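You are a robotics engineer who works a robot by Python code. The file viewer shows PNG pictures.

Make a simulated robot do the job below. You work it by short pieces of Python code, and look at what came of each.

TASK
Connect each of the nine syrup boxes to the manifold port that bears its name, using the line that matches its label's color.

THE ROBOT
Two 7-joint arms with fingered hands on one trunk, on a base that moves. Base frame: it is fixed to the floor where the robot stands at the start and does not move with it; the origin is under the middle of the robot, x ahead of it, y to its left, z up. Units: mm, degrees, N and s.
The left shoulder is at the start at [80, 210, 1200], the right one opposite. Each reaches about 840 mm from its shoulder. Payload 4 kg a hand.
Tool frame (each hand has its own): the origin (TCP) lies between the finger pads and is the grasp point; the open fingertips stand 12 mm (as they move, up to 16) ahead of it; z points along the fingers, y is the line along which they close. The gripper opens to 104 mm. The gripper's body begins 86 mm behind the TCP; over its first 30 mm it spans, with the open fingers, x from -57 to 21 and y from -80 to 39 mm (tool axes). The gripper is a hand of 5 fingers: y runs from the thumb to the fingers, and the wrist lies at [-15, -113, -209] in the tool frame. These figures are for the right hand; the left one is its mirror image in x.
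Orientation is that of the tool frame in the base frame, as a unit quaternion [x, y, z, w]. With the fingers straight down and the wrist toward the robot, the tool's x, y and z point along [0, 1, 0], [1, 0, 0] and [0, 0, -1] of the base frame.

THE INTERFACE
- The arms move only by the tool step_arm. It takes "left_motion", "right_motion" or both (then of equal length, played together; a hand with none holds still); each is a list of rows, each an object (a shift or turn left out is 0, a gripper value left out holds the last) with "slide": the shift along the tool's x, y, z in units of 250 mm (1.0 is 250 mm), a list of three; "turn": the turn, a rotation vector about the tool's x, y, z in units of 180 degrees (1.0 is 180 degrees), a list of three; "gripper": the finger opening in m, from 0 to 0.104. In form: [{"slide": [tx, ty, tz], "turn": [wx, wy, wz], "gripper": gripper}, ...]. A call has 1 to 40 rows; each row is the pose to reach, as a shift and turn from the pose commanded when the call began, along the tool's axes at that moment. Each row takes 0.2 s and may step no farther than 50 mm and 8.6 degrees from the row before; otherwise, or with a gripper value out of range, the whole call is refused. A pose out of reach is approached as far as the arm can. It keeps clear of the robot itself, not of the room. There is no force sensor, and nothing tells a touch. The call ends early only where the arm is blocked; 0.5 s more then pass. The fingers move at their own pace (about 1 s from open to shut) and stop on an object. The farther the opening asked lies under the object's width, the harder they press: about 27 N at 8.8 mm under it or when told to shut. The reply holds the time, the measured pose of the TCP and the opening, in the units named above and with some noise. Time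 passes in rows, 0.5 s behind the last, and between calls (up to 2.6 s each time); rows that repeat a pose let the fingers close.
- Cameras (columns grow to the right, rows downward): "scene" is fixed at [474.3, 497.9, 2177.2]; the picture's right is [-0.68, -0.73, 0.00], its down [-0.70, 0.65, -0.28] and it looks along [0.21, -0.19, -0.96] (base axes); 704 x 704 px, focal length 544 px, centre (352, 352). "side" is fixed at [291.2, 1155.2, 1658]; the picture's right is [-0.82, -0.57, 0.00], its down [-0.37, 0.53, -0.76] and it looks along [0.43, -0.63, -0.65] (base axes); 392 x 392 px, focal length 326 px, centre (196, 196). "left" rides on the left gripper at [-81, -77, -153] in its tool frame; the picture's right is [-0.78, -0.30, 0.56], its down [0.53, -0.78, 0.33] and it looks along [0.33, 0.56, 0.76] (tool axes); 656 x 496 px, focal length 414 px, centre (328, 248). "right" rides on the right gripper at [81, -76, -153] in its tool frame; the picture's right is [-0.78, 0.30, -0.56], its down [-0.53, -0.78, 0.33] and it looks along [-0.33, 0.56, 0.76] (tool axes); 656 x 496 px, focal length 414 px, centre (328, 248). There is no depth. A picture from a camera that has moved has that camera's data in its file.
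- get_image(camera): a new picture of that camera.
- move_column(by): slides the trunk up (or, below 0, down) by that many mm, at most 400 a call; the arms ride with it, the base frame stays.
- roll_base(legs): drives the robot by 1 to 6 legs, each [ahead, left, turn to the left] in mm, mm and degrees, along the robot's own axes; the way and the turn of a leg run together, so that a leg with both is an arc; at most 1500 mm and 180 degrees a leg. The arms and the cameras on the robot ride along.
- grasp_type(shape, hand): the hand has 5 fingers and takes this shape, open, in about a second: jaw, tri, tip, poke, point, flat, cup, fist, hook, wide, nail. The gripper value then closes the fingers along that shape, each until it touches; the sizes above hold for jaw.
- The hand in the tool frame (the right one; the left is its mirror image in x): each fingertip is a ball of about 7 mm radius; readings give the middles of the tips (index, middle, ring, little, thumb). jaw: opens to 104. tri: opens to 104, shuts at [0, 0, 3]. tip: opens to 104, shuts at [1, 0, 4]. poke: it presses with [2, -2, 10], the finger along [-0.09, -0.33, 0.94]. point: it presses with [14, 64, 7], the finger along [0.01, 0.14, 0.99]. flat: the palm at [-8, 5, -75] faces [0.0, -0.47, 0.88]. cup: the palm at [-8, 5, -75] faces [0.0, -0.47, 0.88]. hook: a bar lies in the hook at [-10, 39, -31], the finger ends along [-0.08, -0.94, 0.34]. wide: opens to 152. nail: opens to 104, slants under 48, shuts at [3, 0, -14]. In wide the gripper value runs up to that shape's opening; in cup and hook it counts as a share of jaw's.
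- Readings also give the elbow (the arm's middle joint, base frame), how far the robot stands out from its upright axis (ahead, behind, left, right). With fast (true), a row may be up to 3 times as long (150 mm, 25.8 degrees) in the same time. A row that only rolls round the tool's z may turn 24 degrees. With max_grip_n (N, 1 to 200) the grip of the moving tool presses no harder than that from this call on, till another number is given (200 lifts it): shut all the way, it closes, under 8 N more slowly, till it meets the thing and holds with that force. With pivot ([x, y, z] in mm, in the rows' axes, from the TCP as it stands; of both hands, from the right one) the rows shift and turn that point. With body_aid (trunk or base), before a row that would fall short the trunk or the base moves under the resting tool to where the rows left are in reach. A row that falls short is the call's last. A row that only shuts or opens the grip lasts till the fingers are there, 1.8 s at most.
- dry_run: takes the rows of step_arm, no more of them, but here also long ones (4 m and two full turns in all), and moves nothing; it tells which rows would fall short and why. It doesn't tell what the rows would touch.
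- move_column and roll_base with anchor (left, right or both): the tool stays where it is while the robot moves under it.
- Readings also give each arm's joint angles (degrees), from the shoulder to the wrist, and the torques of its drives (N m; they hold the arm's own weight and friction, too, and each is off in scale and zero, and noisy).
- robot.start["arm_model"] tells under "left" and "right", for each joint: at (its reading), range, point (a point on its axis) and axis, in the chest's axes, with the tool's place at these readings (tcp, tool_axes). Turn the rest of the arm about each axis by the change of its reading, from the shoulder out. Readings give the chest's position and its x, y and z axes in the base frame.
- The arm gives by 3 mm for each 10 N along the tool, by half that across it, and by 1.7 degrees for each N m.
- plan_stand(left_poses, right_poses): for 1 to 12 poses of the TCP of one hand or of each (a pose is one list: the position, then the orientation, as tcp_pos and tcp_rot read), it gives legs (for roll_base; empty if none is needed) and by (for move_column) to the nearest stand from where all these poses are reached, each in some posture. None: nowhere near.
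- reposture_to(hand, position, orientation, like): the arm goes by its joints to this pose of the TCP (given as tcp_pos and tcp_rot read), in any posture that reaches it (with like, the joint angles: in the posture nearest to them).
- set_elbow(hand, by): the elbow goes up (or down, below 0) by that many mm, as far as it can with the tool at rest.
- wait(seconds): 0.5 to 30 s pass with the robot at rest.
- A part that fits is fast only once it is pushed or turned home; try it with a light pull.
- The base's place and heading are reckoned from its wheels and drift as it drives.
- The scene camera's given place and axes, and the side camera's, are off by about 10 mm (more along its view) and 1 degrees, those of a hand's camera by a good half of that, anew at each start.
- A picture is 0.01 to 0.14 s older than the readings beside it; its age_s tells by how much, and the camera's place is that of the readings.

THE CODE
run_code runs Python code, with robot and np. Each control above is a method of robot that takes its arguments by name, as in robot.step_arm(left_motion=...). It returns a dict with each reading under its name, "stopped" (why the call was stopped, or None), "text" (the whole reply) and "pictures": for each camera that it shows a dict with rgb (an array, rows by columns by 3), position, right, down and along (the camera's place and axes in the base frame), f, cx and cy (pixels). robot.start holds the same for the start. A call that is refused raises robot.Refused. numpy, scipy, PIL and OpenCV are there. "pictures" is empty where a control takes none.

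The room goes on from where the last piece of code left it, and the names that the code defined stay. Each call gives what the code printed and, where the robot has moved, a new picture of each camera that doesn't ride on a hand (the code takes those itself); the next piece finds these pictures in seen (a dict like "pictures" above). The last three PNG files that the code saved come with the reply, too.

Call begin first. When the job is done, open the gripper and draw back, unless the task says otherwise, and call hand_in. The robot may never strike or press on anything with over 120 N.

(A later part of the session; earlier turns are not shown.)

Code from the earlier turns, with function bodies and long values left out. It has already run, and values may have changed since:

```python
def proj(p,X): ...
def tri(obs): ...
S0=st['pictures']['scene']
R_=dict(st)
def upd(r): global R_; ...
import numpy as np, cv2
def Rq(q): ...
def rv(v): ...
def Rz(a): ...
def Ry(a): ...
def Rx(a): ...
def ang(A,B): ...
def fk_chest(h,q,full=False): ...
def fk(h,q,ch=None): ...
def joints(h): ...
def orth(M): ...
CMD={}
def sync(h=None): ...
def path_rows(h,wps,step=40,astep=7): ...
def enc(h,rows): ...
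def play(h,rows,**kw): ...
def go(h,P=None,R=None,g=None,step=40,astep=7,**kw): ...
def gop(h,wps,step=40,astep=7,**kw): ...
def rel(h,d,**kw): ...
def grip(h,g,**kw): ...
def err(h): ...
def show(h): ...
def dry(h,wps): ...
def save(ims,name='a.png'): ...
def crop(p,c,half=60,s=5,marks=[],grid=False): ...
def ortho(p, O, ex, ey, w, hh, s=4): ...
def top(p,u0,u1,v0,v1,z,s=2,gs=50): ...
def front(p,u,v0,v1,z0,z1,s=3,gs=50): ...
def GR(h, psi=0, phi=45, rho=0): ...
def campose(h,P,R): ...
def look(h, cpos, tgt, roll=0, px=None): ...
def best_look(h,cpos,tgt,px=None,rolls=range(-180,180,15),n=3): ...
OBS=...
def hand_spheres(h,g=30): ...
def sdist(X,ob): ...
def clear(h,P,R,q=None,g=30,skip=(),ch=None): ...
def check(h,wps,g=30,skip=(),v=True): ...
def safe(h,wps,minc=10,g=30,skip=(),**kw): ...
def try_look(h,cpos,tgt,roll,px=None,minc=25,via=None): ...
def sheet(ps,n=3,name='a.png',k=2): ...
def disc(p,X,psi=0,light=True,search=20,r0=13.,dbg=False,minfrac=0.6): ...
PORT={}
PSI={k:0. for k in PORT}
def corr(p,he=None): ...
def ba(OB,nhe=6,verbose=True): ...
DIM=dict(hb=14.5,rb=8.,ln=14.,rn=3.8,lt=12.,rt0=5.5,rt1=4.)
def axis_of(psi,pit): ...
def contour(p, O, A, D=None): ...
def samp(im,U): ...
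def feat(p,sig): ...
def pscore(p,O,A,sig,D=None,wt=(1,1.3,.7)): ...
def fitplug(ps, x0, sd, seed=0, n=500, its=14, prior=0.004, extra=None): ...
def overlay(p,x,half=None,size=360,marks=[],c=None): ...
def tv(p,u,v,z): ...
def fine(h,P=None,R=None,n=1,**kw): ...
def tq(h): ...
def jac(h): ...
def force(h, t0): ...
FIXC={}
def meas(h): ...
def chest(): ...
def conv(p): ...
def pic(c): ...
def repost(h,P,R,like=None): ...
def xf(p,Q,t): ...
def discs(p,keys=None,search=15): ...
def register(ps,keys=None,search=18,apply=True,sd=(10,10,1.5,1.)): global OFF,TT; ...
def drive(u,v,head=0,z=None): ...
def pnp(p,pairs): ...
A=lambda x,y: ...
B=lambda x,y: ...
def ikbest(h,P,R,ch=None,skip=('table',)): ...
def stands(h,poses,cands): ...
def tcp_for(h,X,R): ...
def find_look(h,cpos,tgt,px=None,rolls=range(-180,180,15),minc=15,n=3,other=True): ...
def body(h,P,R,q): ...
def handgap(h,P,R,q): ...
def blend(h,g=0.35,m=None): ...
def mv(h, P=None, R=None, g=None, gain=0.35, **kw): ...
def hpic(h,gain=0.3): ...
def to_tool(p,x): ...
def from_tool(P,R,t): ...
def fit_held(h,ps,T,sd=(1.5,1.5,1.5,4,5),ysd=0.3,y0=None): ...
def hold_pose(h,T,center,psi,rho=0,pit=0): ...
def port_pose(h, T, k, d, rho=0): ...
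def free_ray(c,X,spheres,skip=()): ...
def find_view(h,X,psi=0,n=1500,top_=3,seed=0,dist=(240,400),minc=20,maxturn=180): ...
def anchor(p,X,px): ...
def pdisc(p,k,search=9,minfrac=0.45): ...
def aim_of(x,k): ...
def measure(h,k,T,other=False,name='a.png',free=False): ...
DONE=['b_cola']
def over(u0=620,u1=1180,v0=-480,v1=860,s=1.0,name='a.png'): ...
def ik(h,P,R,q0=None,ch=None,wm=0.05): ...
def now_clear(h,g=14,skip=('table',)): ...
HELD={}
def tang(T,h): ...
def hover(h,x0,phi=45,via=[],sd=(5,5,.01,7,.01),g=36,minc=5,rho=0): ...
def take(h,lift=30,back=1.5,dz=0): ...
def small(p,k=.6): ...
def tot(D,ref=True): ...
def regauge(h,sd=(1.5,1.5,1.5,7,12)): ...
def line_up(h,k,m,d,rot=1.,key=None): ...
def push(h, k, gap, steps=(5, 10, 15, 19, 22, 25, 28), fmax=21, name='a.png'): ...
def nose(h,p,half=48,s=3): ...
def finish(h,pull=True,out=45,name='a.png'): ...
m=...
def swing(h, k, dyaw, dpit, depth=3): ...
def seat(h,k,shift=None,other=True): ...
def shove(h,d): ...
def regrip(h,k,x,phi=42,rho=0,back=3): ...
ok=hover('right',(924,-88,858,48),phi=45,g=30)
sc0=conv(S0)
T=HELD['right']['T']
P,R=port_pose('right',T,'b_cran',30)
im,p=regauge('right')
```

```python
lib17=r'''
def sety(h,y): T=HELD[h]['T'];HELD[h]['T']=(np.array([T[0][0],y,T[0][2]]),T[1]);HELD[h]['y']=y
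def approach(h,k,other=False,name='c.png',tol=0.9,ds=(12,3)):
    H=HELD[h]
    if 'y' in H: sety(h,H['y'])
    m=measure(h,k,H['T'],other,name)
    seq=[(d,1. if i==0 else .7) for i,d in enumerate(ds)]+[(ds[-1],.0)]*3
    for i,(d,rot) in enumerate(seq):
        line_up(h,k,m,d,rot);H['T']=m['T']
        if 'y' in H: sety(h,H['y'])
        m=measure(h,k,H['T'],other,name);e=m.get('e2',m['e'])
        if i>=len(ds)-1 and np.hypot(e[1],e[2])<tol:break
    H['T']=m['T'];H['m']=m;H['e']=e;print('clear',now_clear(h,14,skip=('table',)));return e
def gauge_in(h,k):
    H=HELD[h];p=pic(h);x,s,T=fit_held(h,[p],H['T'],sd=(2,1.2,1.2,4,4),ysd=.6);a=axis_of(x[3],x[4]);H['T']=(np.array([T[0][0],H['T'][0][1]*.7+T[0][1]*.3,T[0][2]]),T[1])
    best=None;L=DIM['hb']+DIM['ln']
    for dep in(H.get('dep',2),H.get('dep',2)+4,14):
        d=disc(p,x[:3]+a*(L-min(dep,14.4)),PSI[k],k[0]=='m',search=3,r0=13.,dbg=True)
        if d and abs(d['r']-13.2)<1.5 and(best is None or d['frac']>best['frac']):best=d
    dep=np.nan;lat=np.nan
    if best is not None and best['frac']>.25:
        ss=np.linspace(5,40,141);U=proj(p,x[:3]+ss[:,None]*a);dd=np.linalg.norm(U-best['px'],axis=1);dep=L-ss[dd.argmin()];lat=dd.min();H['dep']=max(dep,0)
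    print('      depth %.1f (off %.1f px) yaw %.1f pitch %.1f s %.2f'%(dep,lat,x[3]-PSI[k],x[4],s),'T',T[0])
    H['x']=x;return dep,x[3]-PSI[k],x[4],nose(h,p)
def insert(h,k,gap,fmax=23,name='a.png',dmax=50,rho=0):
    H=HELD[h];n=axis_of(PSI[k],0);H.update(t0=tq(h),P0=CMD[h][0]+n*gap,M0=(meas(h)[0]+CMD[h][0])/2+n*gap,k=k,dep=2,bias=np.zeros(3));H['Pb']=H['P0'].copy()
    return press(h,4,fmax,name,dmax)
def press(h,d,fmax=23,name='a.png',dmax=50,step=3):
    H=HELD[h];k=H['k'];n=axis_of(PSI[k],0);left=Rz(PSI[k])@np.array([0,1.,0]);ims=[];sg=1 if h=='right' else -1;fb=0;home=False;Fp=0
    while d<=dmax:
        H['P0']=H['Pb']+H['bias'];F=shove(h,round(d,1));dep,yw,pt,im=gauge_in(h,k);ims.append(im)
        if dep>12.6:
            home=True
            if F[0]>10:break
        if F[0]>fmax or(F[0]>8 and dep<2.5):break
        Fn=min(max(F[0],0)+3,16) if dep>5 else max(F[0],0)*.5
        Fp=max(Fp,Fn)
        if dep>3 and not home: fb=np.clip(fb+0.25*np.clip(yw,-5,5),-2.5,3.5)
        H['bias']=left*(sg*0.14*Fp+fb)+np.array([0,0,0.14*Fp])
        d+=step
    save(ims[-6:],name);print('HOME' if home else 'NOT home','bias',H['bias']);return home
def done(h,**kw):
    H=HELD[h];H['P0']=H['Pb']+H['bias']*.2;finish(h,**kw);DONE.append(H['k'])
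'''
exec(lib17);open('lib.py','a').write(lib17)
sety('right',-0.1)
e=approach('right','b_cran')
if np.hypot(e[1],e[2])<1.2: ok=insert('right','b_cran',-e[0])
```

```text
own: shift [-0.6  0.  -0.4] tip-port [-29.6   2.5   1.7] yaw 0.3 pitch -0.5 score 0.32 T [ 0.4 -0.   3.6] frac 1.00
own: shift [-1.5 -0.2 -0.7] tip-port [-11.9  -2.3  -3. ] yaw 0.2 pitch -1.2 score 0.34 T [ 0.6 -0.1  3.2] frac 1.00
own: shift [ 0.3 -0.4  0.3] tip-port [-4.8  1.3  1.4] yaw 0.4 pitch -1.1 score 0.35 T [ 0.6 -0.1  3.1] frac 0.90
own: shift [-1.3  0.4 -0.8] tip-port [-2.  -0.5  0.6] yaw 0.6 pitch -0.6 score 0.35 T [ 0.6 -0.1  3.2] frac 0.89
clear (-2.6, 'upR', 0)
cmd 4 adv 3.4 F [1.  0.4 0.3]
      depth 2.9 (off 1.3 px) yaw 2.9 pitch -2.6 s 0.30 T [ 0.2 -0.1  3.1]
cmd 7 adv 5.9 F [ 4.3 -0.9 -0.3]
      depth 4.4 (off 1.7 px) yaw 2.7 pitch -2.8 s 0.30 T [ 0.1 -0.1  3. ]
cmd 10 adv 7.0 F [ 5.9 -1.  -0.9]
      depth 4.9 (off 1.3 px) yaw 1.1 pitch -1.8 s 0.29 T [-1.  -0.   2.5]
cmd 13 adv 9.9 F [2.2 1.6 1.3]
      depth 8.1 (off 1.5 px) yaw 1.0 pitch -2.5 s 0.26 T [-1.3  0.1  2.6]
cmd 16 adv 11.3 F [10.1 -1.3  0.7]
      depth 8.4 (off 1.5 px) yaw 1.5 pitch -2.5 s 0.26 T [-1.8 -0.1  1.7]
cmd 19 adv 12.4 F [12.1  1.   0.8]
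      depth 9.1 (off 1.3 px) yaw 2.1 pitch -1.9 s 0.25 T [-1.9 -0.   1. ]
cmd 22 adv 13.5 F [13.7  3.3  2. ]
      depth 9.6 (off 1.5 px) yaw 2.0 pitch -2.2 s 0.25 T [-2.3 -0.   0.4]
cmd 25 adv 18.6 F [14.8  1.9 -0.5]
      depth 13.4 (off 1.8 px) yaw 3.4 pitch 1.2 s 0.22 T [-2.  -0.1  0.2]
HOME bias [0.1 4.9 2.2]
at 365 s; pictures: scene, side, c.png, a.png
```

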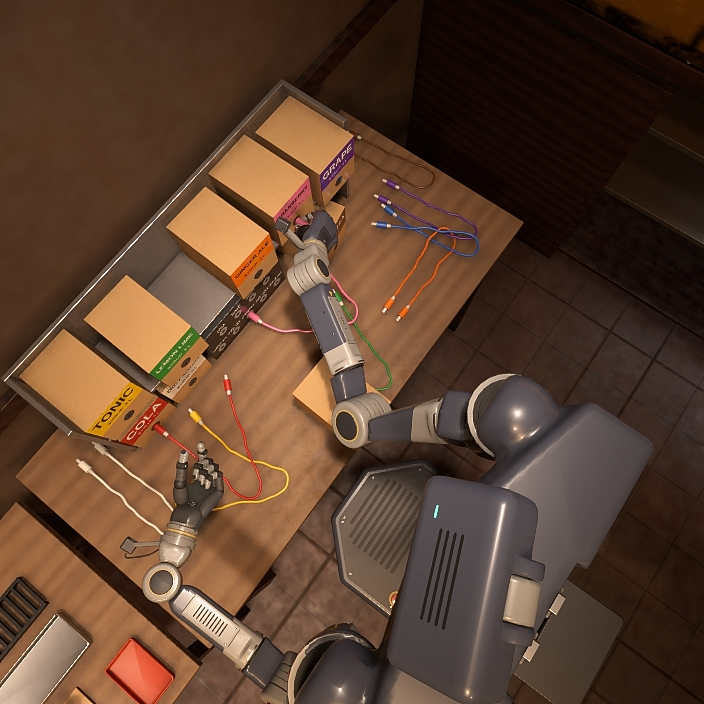

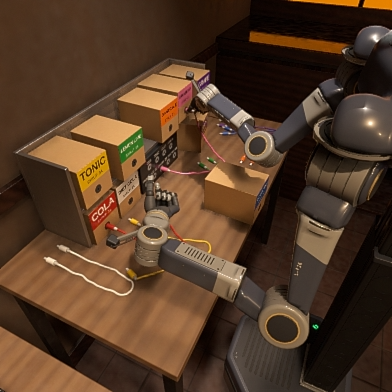

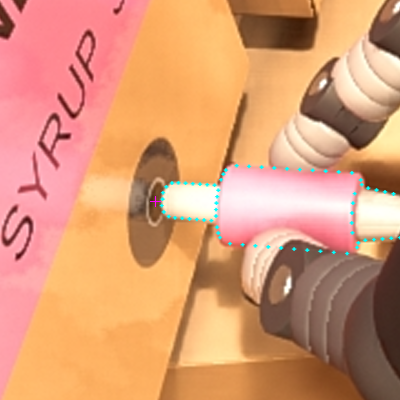

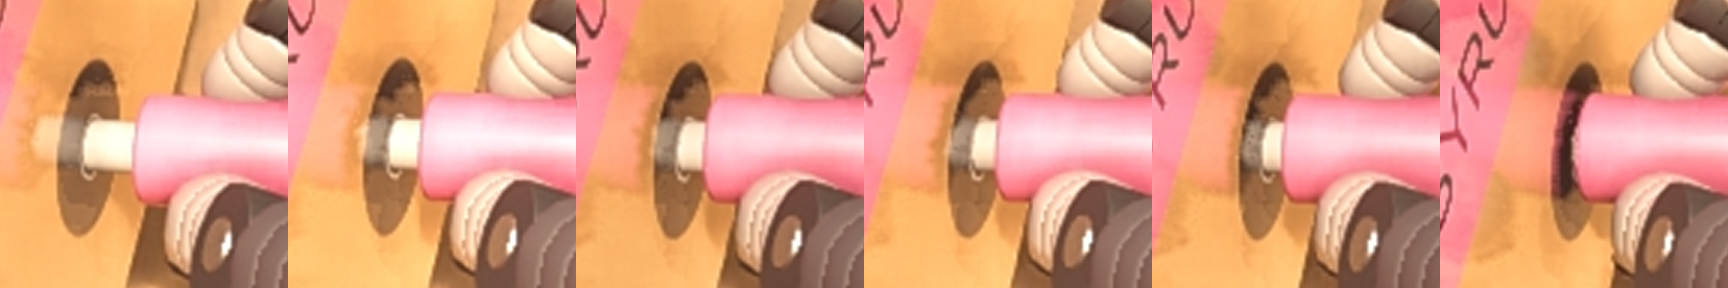

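```python
H=HELD['right'];H['P0']=H['Pb']+H['bias']*.6;shove('right',27);gauge_in('right','b_cran')
done('right')
safe('right',[(CMD['right'][0]+[-40,0,60],None),((800,-150,1200),GR('right',45,30))],minc=8,g=34)
over(name='c.png')
```

```text
cmd 27 adv 19.1 F [18.9 -0.5 -0.6]
      depth 14.1 (off 1.1 px) yaw 2.9 pitch -0.9 s 0.23 T [-2.8 -0.1 -0.4]
eased [ 2.3  1.8 -0.4] adv 17.3
pull [-4.5  2.1 -0.1] adv 14.8
check right clear (37.8, 'upR', 2, array([ 974.8,  -22. , 1103. ])) margin 4 ikerr 0.0 qend [  41.    52.3   28.2   93.4   14.4 -111.1   -0.4]
at 374 s; pictures: scene, side, a.png, c.png
```

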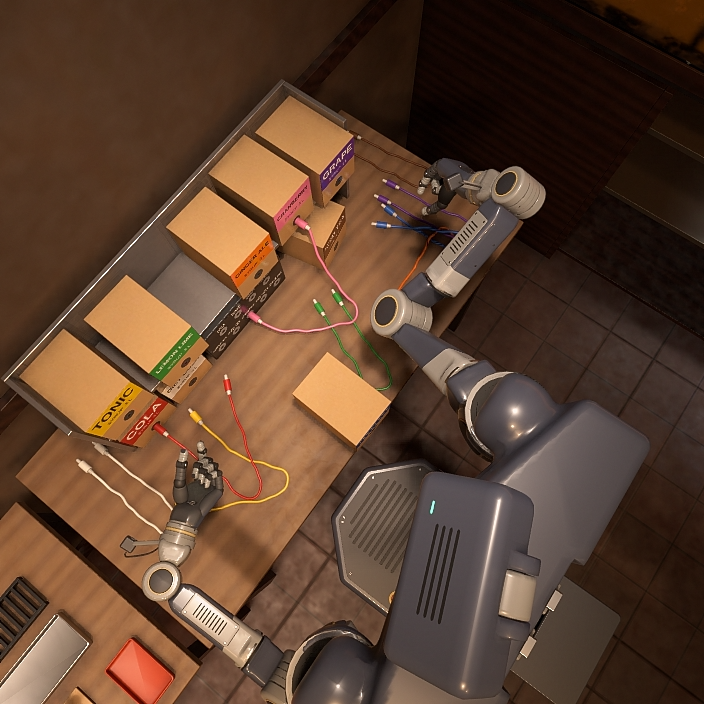

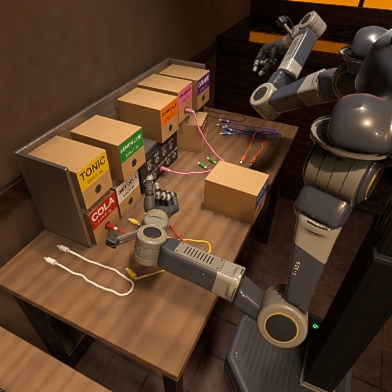

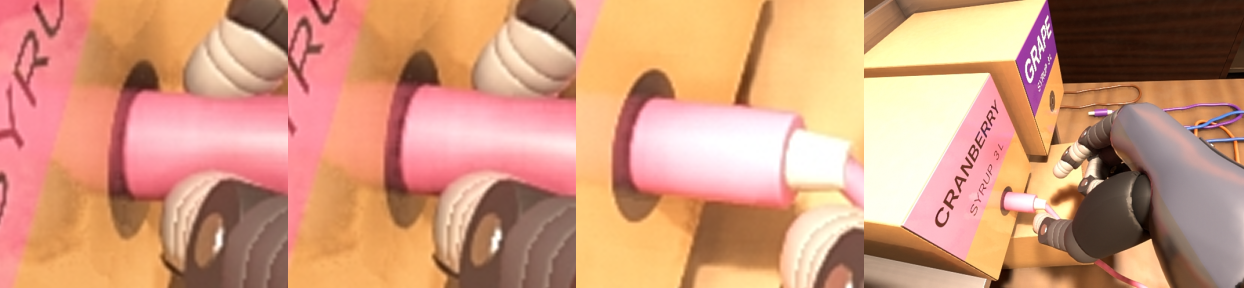

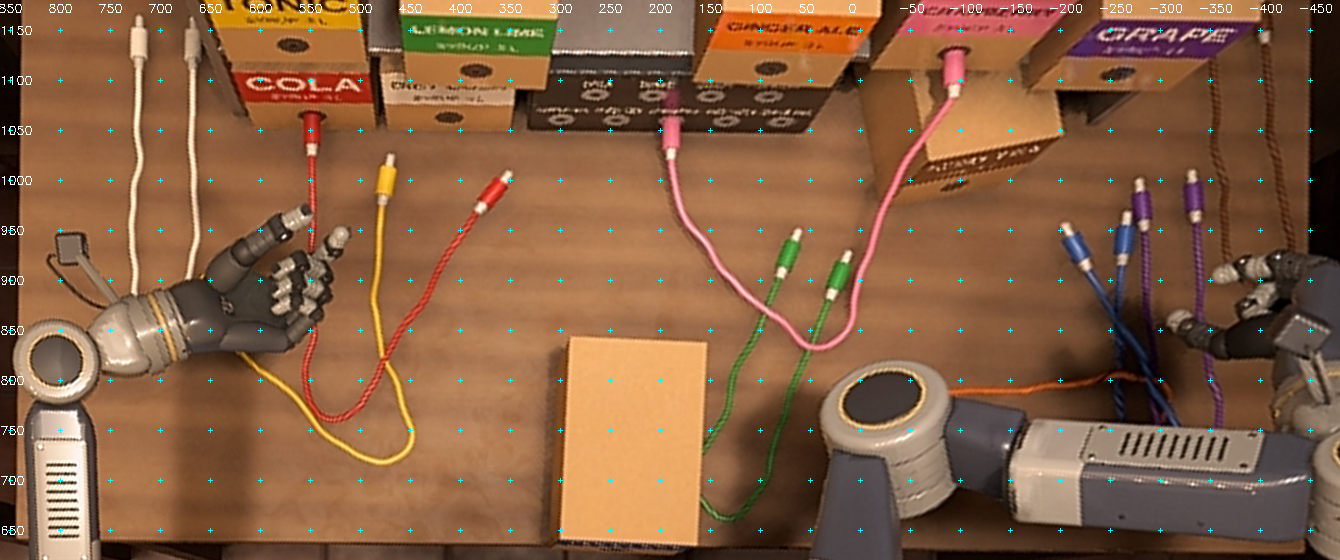

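```python
upd(robot.grasp_type(shape='tri',hand='right'));grip('right',30)
Rn=GR('right',90,0)
print(check('right',[((700,40,1100),Rn),((664,118,900),Rn)]))
print(dry('right',[((700,40,1100),Rn),((664,118,900),Rn),((664,118,860),Rn)])[:300])
for c in[(370,380,1340),(270,380,1300),(200,380,1300)]:
    q,e,mm,cl=ikbest('right',(664,118,862),Rn,(np.array(c,float),np.eye(3)));print(c,q,e,mm,cl,fk('right',q,(np.array(c,float),np.eye(3)))[2][3])
```

```text
check right clear (38.8, 'sour', 11, array([664., 118., 900.])) margin 0 ikerr 0.0 qend [ -43.5   60.4  146.9  120.3    5.2  -80.9 -115.3]
(38.8, 1.4210854715202004e-14, 0.026709159187668852)
every row is in reach
right fingertips at the last pose, as now bent (base frame): [[658.0, 246.0, 856.0], [661.0, 229.0, 856.0], [636.0, 208.0, 915.0], [636.0, 195.0, 922.0], [616.0, 229.0, 857.0]]
(370, 380, 1340) [ 27.4 -32.3   2.9 113.4  24.4 -50.5 -39.8] 0.02087245518674901 33.597591395499364 (26.1, 'sour', 18) [ 291.   252.4 1096.9]
(270, 380, 1300) [ 34.9 -12.2 -13.8 109.5  11.5 -63.5 -24.3] 0.013607446415011635 37.49868811145144 (26.1, 'sour', 18) [ 277.5  213.4 1011. ]
(200, 380, 1300) [ 37.9   1.8 -24.7  98.1   9.5 -63.9 -14.4] 0.011002636360763533 48.879172390509666 (26.1, 'sour', 18) [266.  168.8 999.8]
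at 376 s; pictures: scene, side
```

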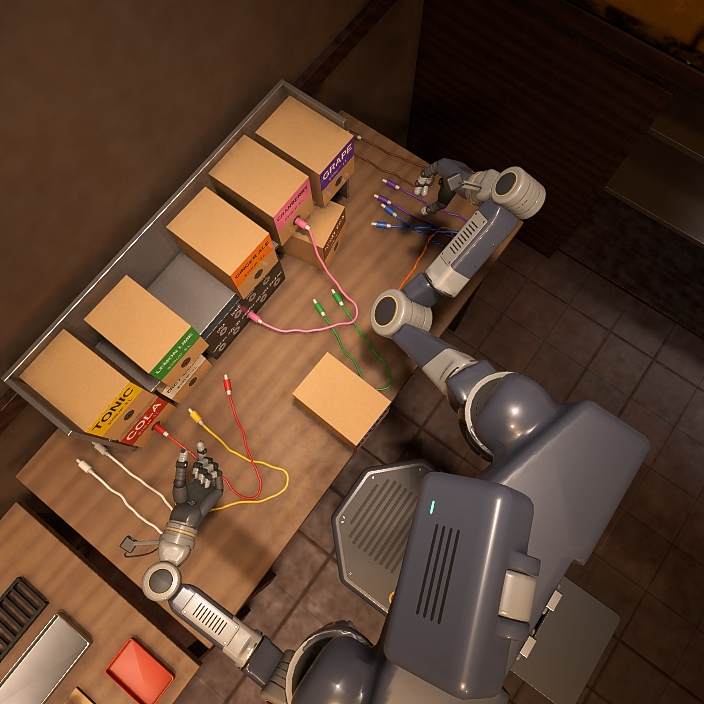

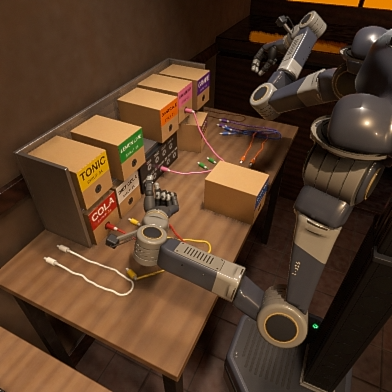

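```python
drive(170,380,0,1300);show('right')
repost('right',(640,60,1080),Rn,like=[45,30,-30,115,15,-90,-10]);show('right')
safe('right',[((664,118,910),Rn)],g=30);blend('right',.6);show('right')
p=hpic('right');save([top(p,600,760,40,220,853,s=3,gs=20),small(p,.9)])
```

```text
chest [ 167.5  380.3 1301.4] 0.6
right P [ 591.8 -157.8 1160.8] err [0. 0. 0.] [0. 0. 0.] w 28.6 q [  26.8   62.4   51.8   94.5   -6.8 -113.   -18.4] t 379.8
right P [ 640.2   60.9 1078.6] err [0. 0. 0.] [0. 0. 0.] w 28.6 q [ 73.6  55.1 -65.  111.6  48.  -87.2  18.7] t 383.6
check right clear (39.3, 'sour', 11, array([664., 118., 910.])) margin 32 ikerr 0.0 qend [ 73.1  29.  -79.6  98.9  20.9 -66.7  13.5]
right P [664.1 117.2 911.1] err [ 0.  -0.3  0.4] [-0.1  0.   0. ] w 28.6 q [ 74.6  34.3 -85.4  99.2  23.2 -65.   18.9] t 385.0
at 385 s; pictures: scene, side, a.png
```

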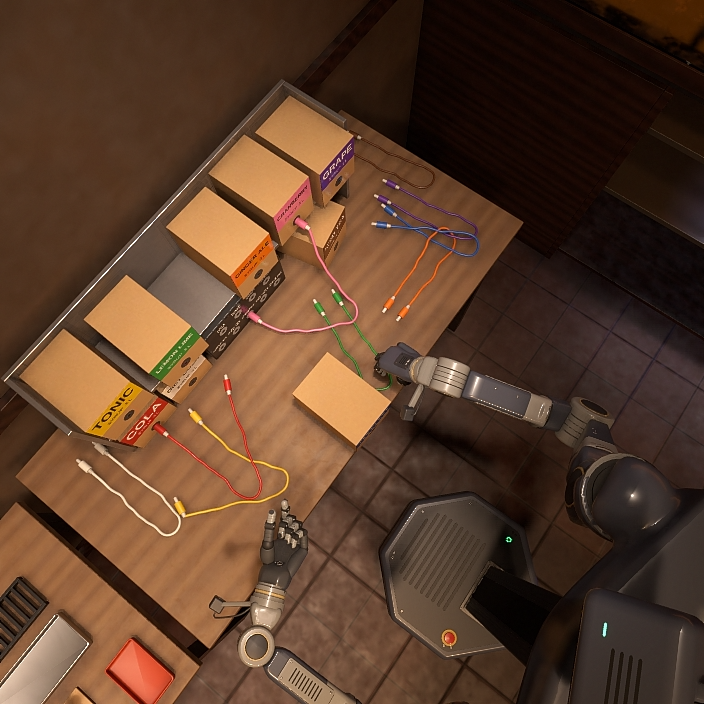

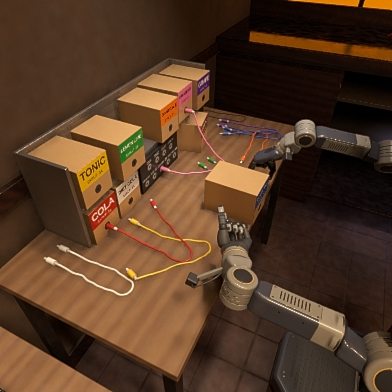

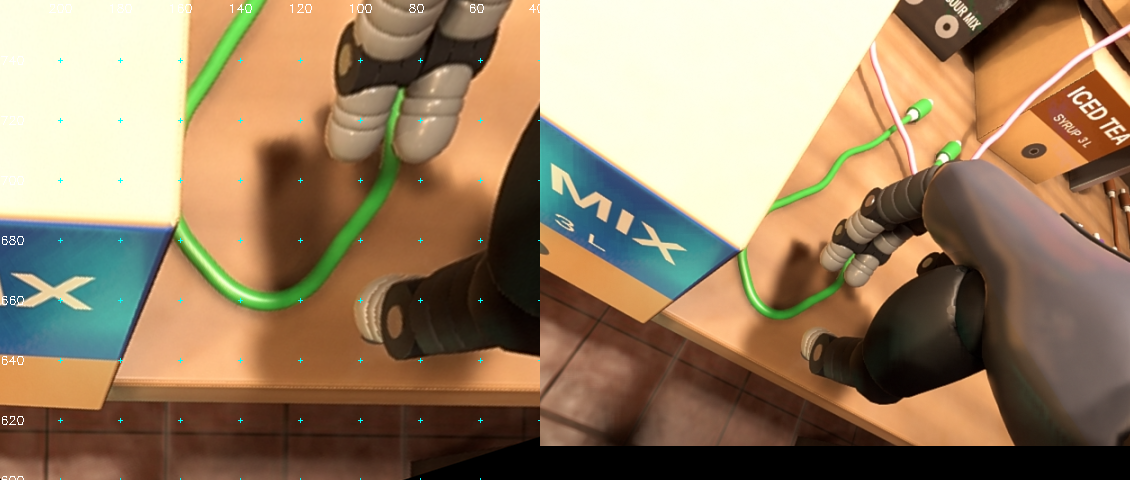

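```python
mv('right',(661,130,880),Rn,step=10);mv('right',(661,130,868),Rn,step=6);t0=tq('right')
go('right',(661,130,862),Rn,step=3);print(err('right')[0],force('right',t0))
grip('right',0);print(R_['right_gripper_width'],R_['right_fingertips'],err('right')[0]);p1=pic('right')
go('right',(640,125,875),step=6);print(R_['right_gripper_width'],R_['right_fingertips']);p2=pic('right')
save([crop(p1,(320,330),90,3),crop(p2,(320,330),90,3)])
```

```text
[0.6 0.4 1.3] [-1.3  0.8  0.3]
0.2 [[9.9, 2.2, 4.3], [-7.6, 5.5, 5.0], [-25.1, -7.0, -54.4], [-36.9, -8.3, -61.6], [-0.3, -8.9, 5.2]] [ 1.1 -0.7  1.5]
0.2 [[8.7, -2.2, 2.3], [-10.3, 1.5, 3.0], [-25.2, -6.4, -61.2], [-35.7, -7.2, -65.7], [-0.5, 5.2, -0.2]]
at 391 s; pictures: scene, side, a.png
```

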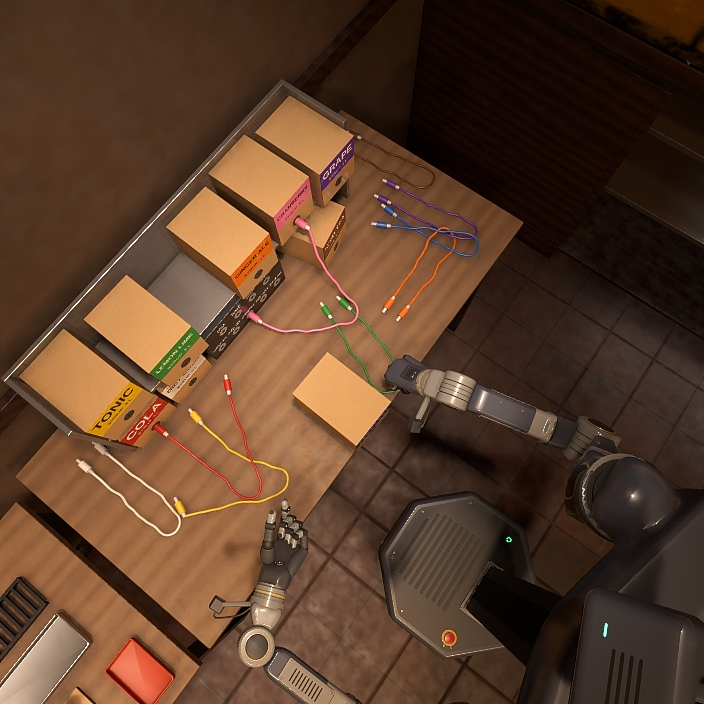

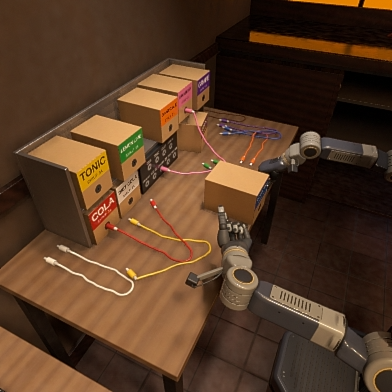

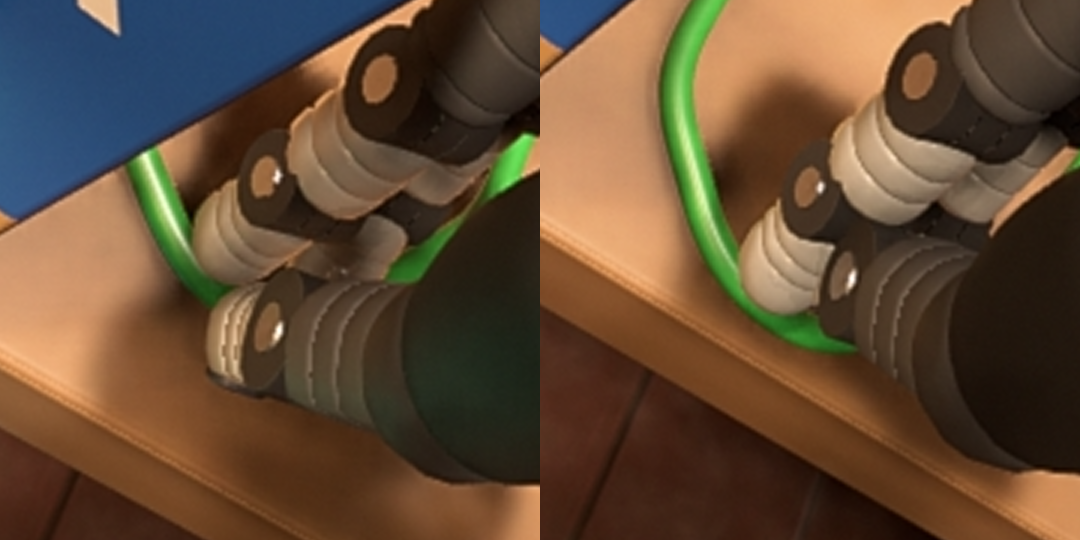

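```python
grip('right',34)
p=hpic('right');im0=top(p,580,720,60,200,853,s=3,gs=20)
go('right',(642,128,861),Rn,step=5);t0=tq('right')
go('right',(592,128,860.5),Rn,step=6);print(err('right')[0],force('right',t0))
go('right',(596,128,855),Rn,step=4);print(err('right')[0],force('right',t0))
p=hpic('right');save([im0,top(p,560,700,60,200,853,s=3,gs=20),small(p,.85)])
```

```text
[ 1.   0.5 -0.3] [ 1.9 -0.8 -1.2]
[-1.3  1.3  1.4] [ 2.5 -0.5 -1. ]
at 401 s; pictures: scene, side, a.png
```

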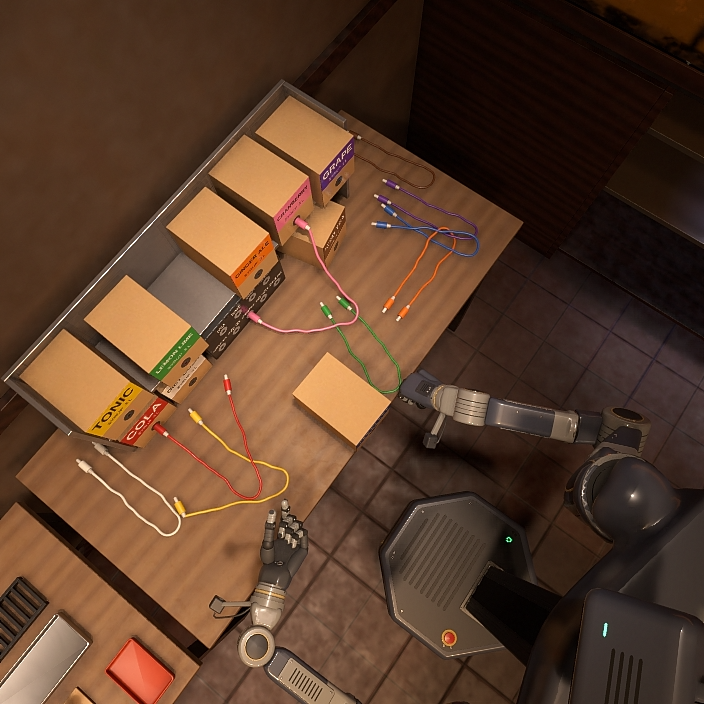

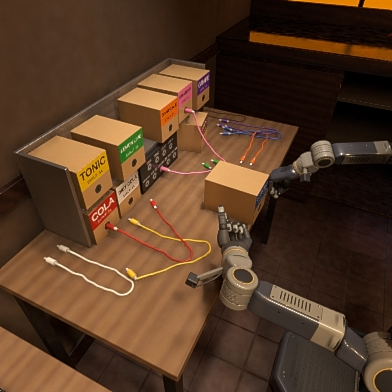

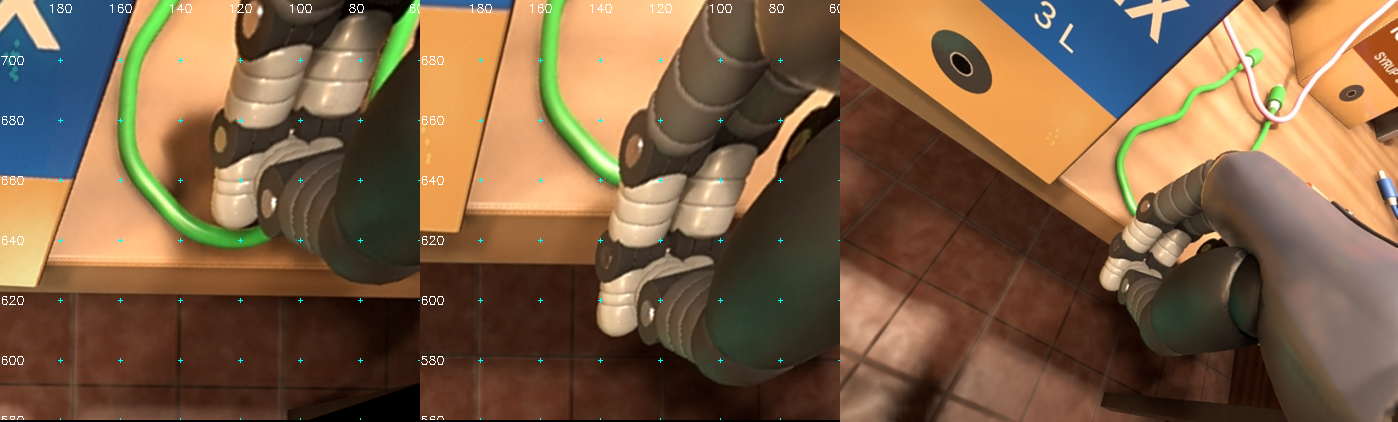

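```python
print(R_['right_gripper_width'],R_['right_fingertips'])
go('right',(590,120,900),Rn,step=12)
r=play('right',[(*CMD['right'],104)]*6);print(R_['right_gripper_width'],R_['right_fingertips'])
p=pic('right');save([small(p,.8)])
```

```text
13.7 [[7.3, 0.3, -3.3], [-10.1, -3.2, -8.5], [-24.8, -7.6, -54.9], [-36.0, -8.7, -62.0], [0.7, 7.7, -7.2]]
102.5 [[8.0, 57.7, 4.5], [-9.1, 58.9, 4.1], [-24.8, -7.6, -54.9], [-36.0, -8.7, -62.0], [0.0, -59.3, 2.2]]
at 407 s; pictures: scene, side, a.png
```

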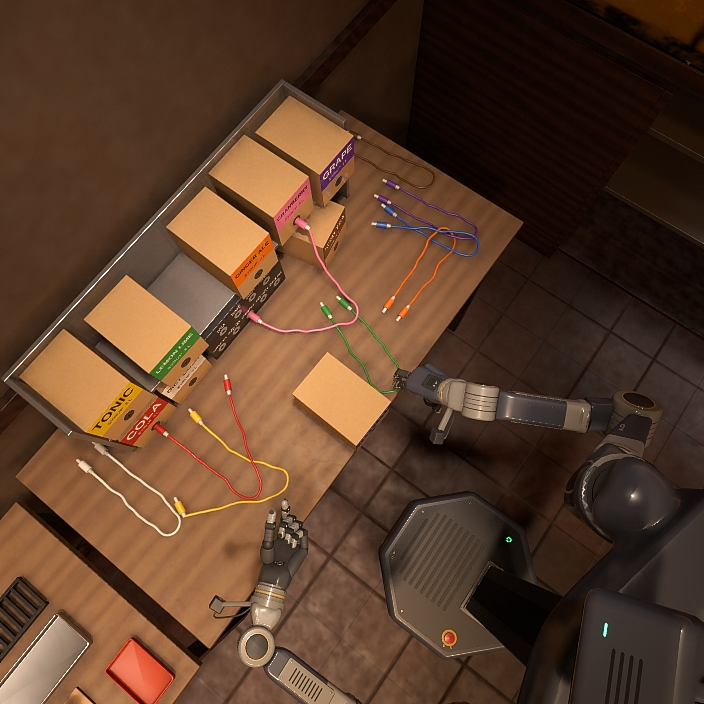

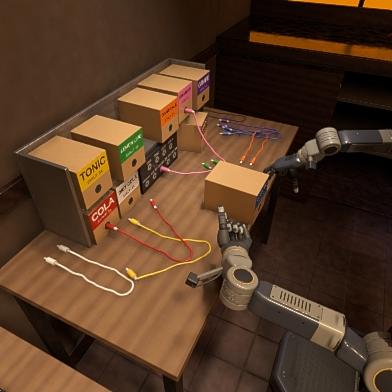

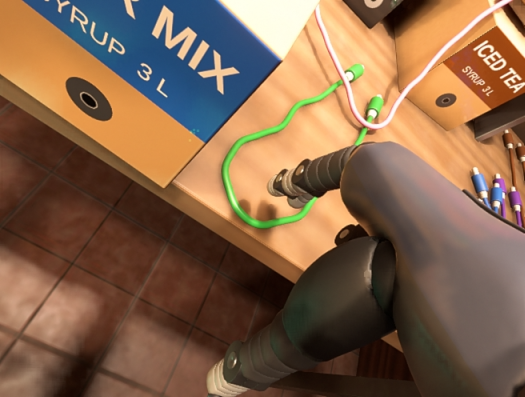

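```python
grip('right',34);print(R_['right_fingertips'])
mv('right',(636,120,880),Rn,step=12);mv('right',(636,120,866),Rn,step=6);t0=tq('right')
go('right',(636,120,861),Rn,step=3);print(err('right')[0],force('right',t0))
go('right',(585,120,861),Rn,step=6);print(err('right')[0],force('right',t0))
p=hpic('right');save([top(p,560,700,60,200,853,s=3,gs=20),small(p,.85)])
```

```text
[[9.5, 24.3, 3.5], [-9.6, 23.0, 3.6], [-25.1, -6.7, -56.1], [-36.0, -8.7, -62.0], [0.5, -22.3, 2.4]]
[-1.  -1.5  0.3] [-1.4  0.2 -1.1]
[-0.9  0.8 -1.5] [ 1.1  0.8 -1.6]
at 414 s; pictures: scene, side, a.png
```

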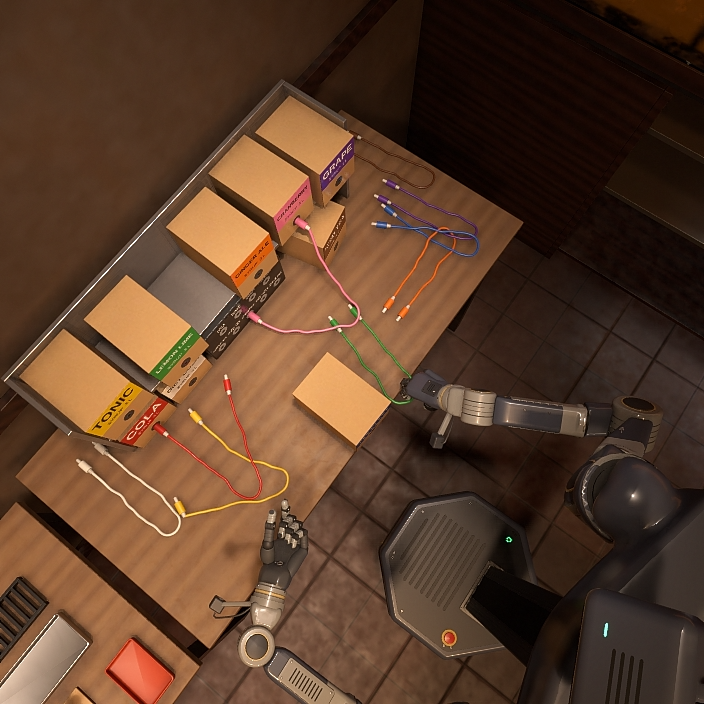

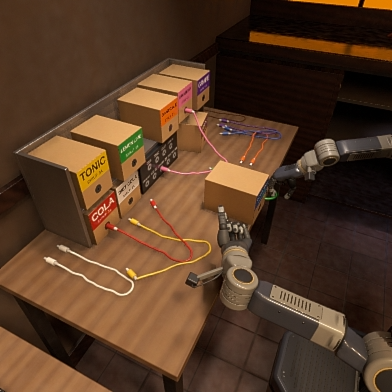

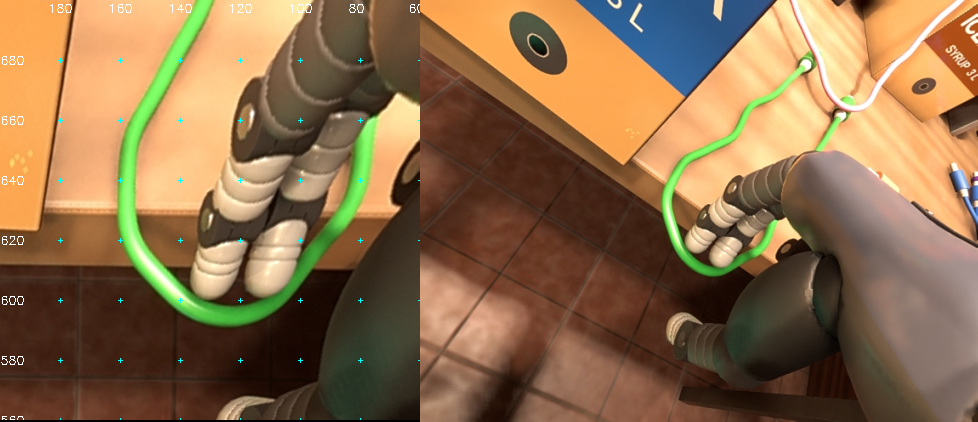

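```python
go('right',(590,121,856),Rn,g=22,step=3);grip('right',20);go('right',(592,121,851),Rn,step=3)
grip('right',2);print(R_['right_gripper_width'],R_['right_fingertips']);p1=pic('right')
go('right',(575,118,880),Rn,step=6);print(R_['right_gripper_width'],R_['right_fingertips']);p2=pic('right')
save([crop(p1,(320,330),70,3),crop(p2,(320,330),70,3),small(p2,.85)])
```

```text
0.1 [[9.6, 6.5, 5.3], [-8.2, 6.9, 6.3], [-24.1, -7.5, -56.1], [-36.2, -7.2, -62.0], [0.0, -12.1, 4.2]]
0.1 [[8.4, 3.4, 3.1], [-9.4, 4.9, 4.4], [-25.5, -4.3, -65.0], [-37.7, -5.7, -70.0], [-1.2, -4.9, 2.7]]
at 419 s; pictures: scene, side, a.png
```

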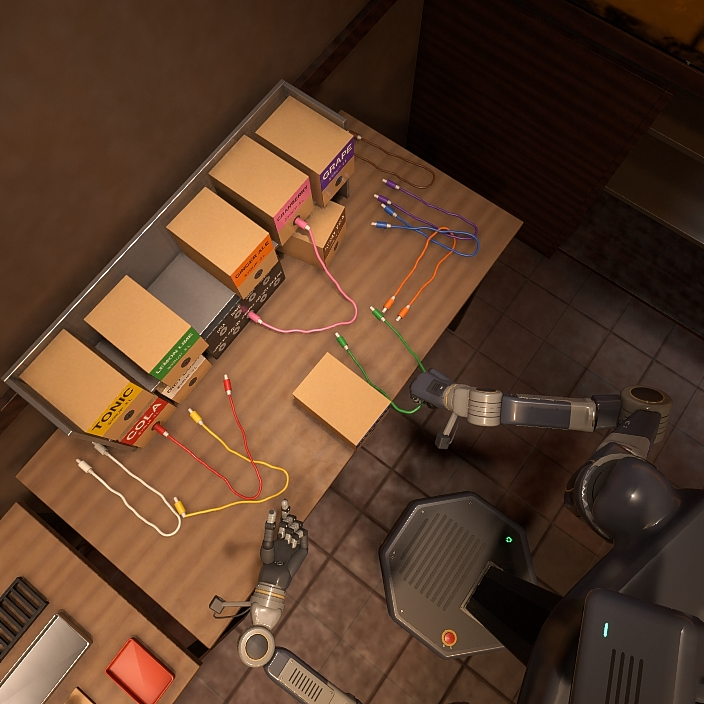

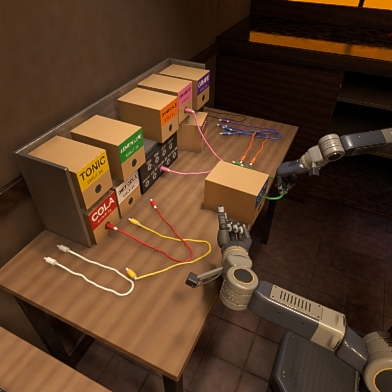

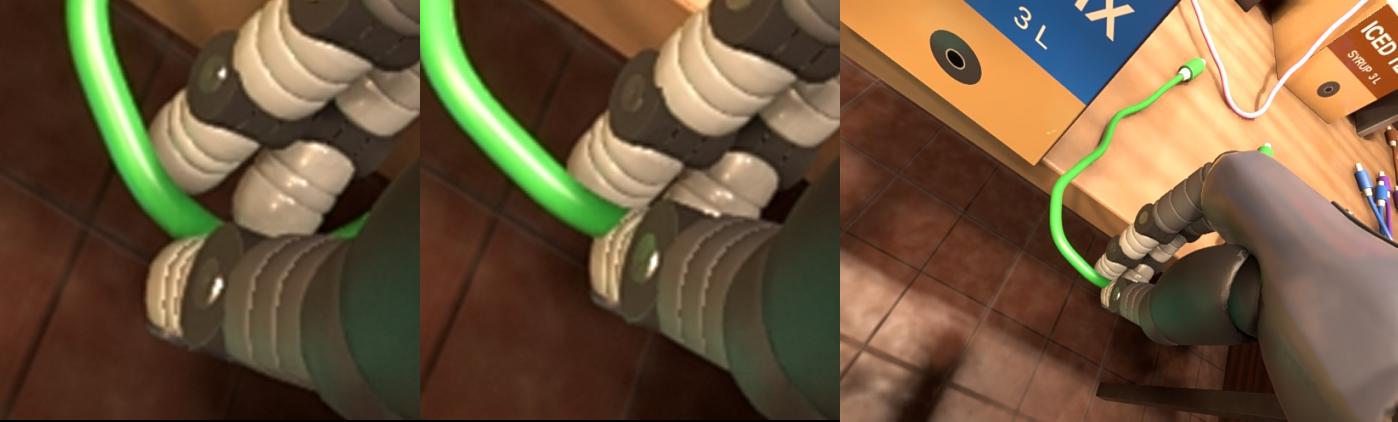

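```python
safe('right',[((590,105,980),Rn)],g=5,step=12);print(R_['right_fingertips']);p1=pic('right')
safe('right',[((680,85,1100),Rn),((720,75,1200),Rn)],g=5,step=12);print(R_['right_fingertips']);p2=pic('right');show('right')
save([crop(p1,(320,330),70,3),crop(p2,(320,330),70,3),small(p2,.85)])
```

```text
check right clear (51.7, 'sour', 5, array([580. , 113.7, 913.3])) margin 15 ikerr 0.0 qend [  87.2   63.5 -104.   119.4   37.   -62.3   41.1]
[[8.4, 3.4, 3.1], [-9.4, 4.9, 4.4], [-25.6, -3.4, -65.3], [-37.7, -5.7, -70.0], [-1.2, -4.9, 2.7]]
check right clear (73.1, 'sour', 0, array([ 612.5,  100. , 1010. ])) margin 24 ikerr 0.0 qend [ 59.   85.7 -62.2  90.8  67.9 -85.   26.6]
[[8.4, 3.4, 3.1], [-9.4, 4.9, 4.4], [-25.6, -3.4, -65.3], [-37.7, -5.7, -70.0], [-1.2, -4.9, 2.7]]
right P [ 720.7   76.  1201.2] err [0.7 1.  1.2] [-0.1  0.1  0. ] w 0.1 q [ 60.4  88.2 -64.9  91.7  70.5 -82.7  28.1] t 426.8
at 427 s; pictures: scene, side, a.png
```

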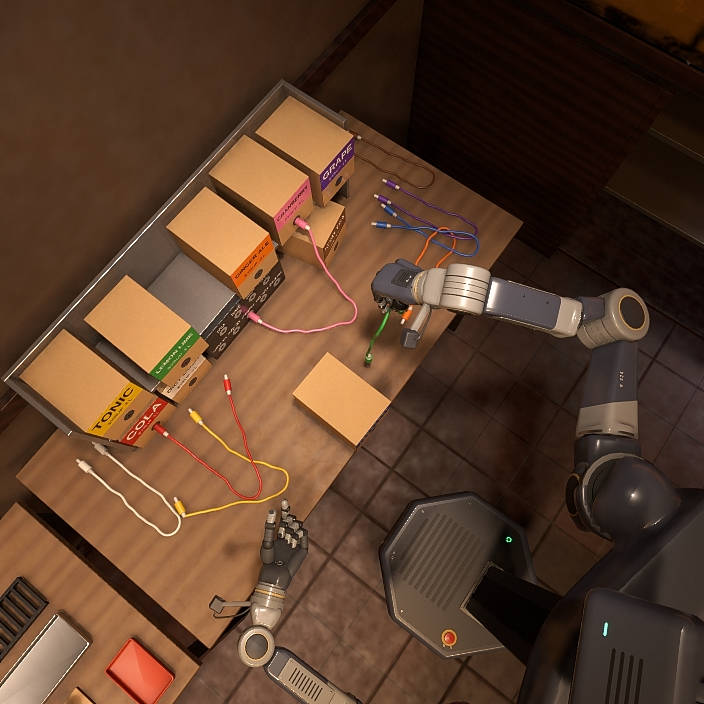

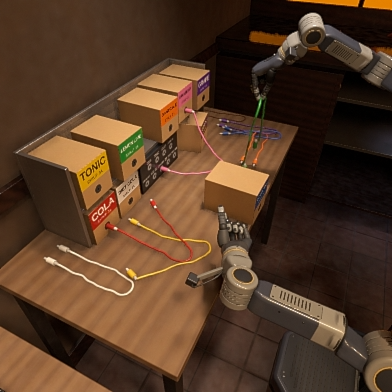

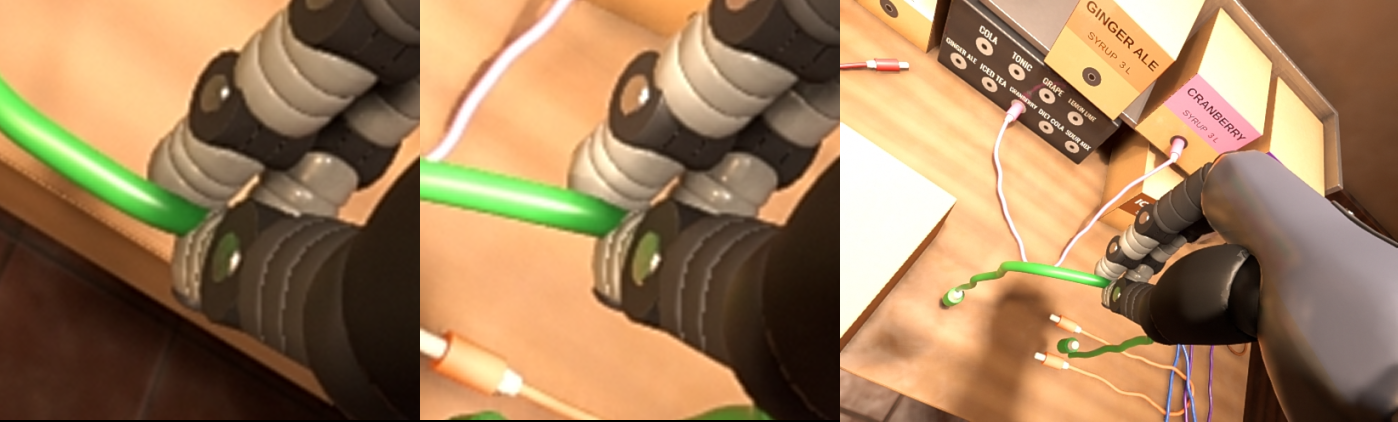

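```python
upd(robot.move_column(by=135));sync()
safe('left',[((600,600,1230),None)])
drive(230,720,0)
Rl=GR('right',180,0)
safe('right',[((745,600,1290),GR('right',140,0)),((750,795,1230),Rl)],g=5,step=14,astep=4);upd(robot.wait(seconds=3));show('right')
p=hpic('right');sc=pic('scene');a=pic('side');save([small(p,.8),crop(sc,(190,560),100,2),crop(a,(150,280),100,2)])
```

```text
check left clear (275.6, 'sour', 4, array([ 656.4,  529.2, 1203.7])) margin 18 ikerr 0.0 qend [ 89.   21.1 -60.2  95.8  98.8 -95.8 122.6]
chest [ 228.4  738.9 1435.7] 1.1
check right clear (286.5, 'wallL', 10, array([ 746.7,  665. , 1270. ])) margin 34 ikerr 0.0 qend [ 12.4  74.4 -64.   66.6  88.7 -78.1 -41. ]
right P [ 748.1  791.7 1228.8] err [-1.9 -3.3 -1.2] [-0.1  0.1 -0.2] w 0.1 q [ 14.7  77.1 -69.5  68.2  93.3 -74.8 -40.3] t 446.2
at 446 s; pictures: scene, side, a.png
```

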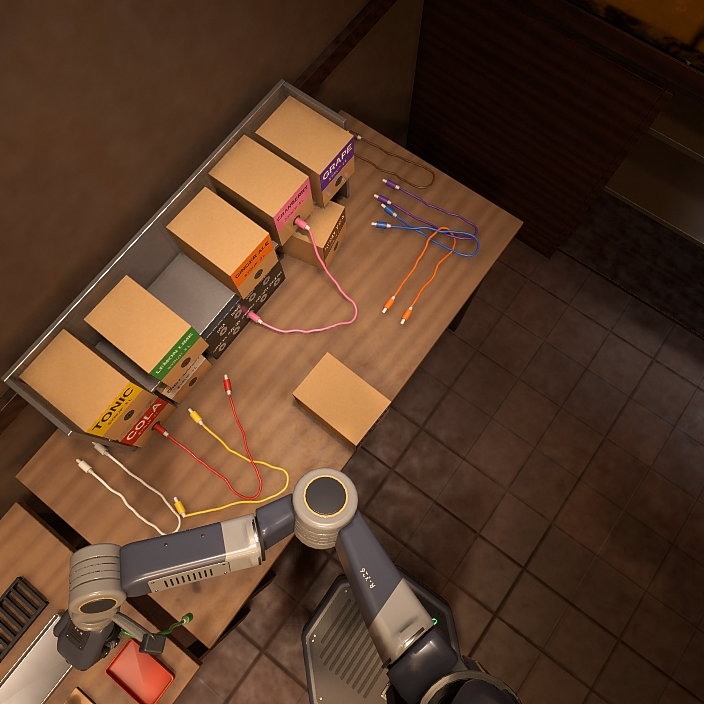

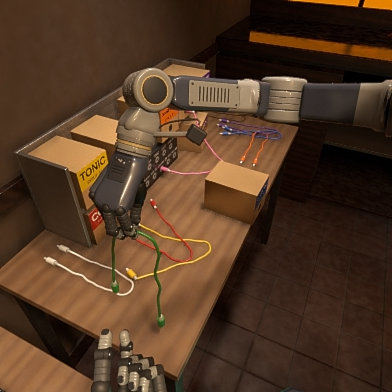

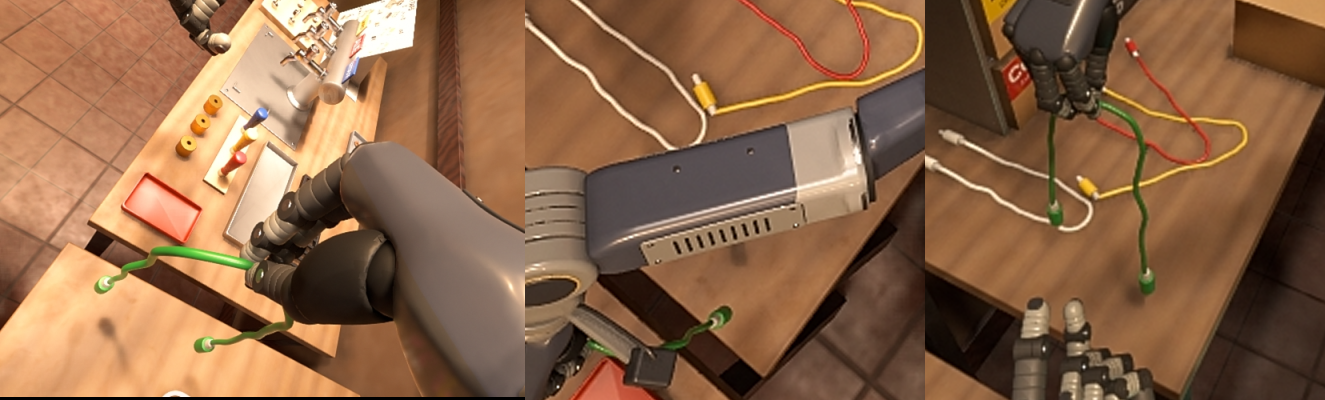

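```python
OBS['tower']=((950,1450,1080),(150,200,230),0)
n1=tri([(a,160.5,321),(sc,187.5,619),(p,130,355)]);n2=tri([(a,115,287),(p,256,431)]);print(n1,n2)
mid=(n1[0]+n2[0])/2;off=CMD['right'][0]-mid;print(off)
P1=np.array([762,800,850+28+6])+off;print(P1)
safe('right',[(P1,Rl)],g=5,step=8);upd(robot.wait(seconds=1.5))
safe('right',[(P1+[-4,-30,-22],Rl),(P1+[-10,-90,-65],Rl),(P1+[-20,-170,-130],Rl)],g=5,step=9);show('right')
p=hpic('right');sc=pic('scene');a=pic('side');save([small(p,.8),crop(a,(150,280),100,2)])
```

```text
(array([702.9, 796.7, 962.5]), [0.6, 3.2, 3.6]) (array([830.8, 782.1, 996.3]), [1.1, 1.1])
[-17.3   4.8 250.2]
[ 744.7  804.8 1134.2]
check right clear (223.6, 'bottles', 1, array([ 744.7,  804.8, 1134.2])) margin 43 ikerr 0.0 qend [ 12.2  65.3 -70.8  64.2  85.5 -68.2 -46.5]
check right clear (143.2, 'table', 1, array([ 724.7,  634.8, 1004.2])) margin 43 ikerr 0.0 qend [ 38.   46.7 -72.6  65.4  79.7 -71.8 -73.7]
right P [ 724.5  632.1 1004.9] err [-0.1 -2.8  0.7] [-0.1  0.1 -0.2] w 0.1 q [ 40.1  51.9 -82.1  66.3  87.4 -66.6 -72.4] t 459.6
at 460 s; pictures: scene, side, a.png
```

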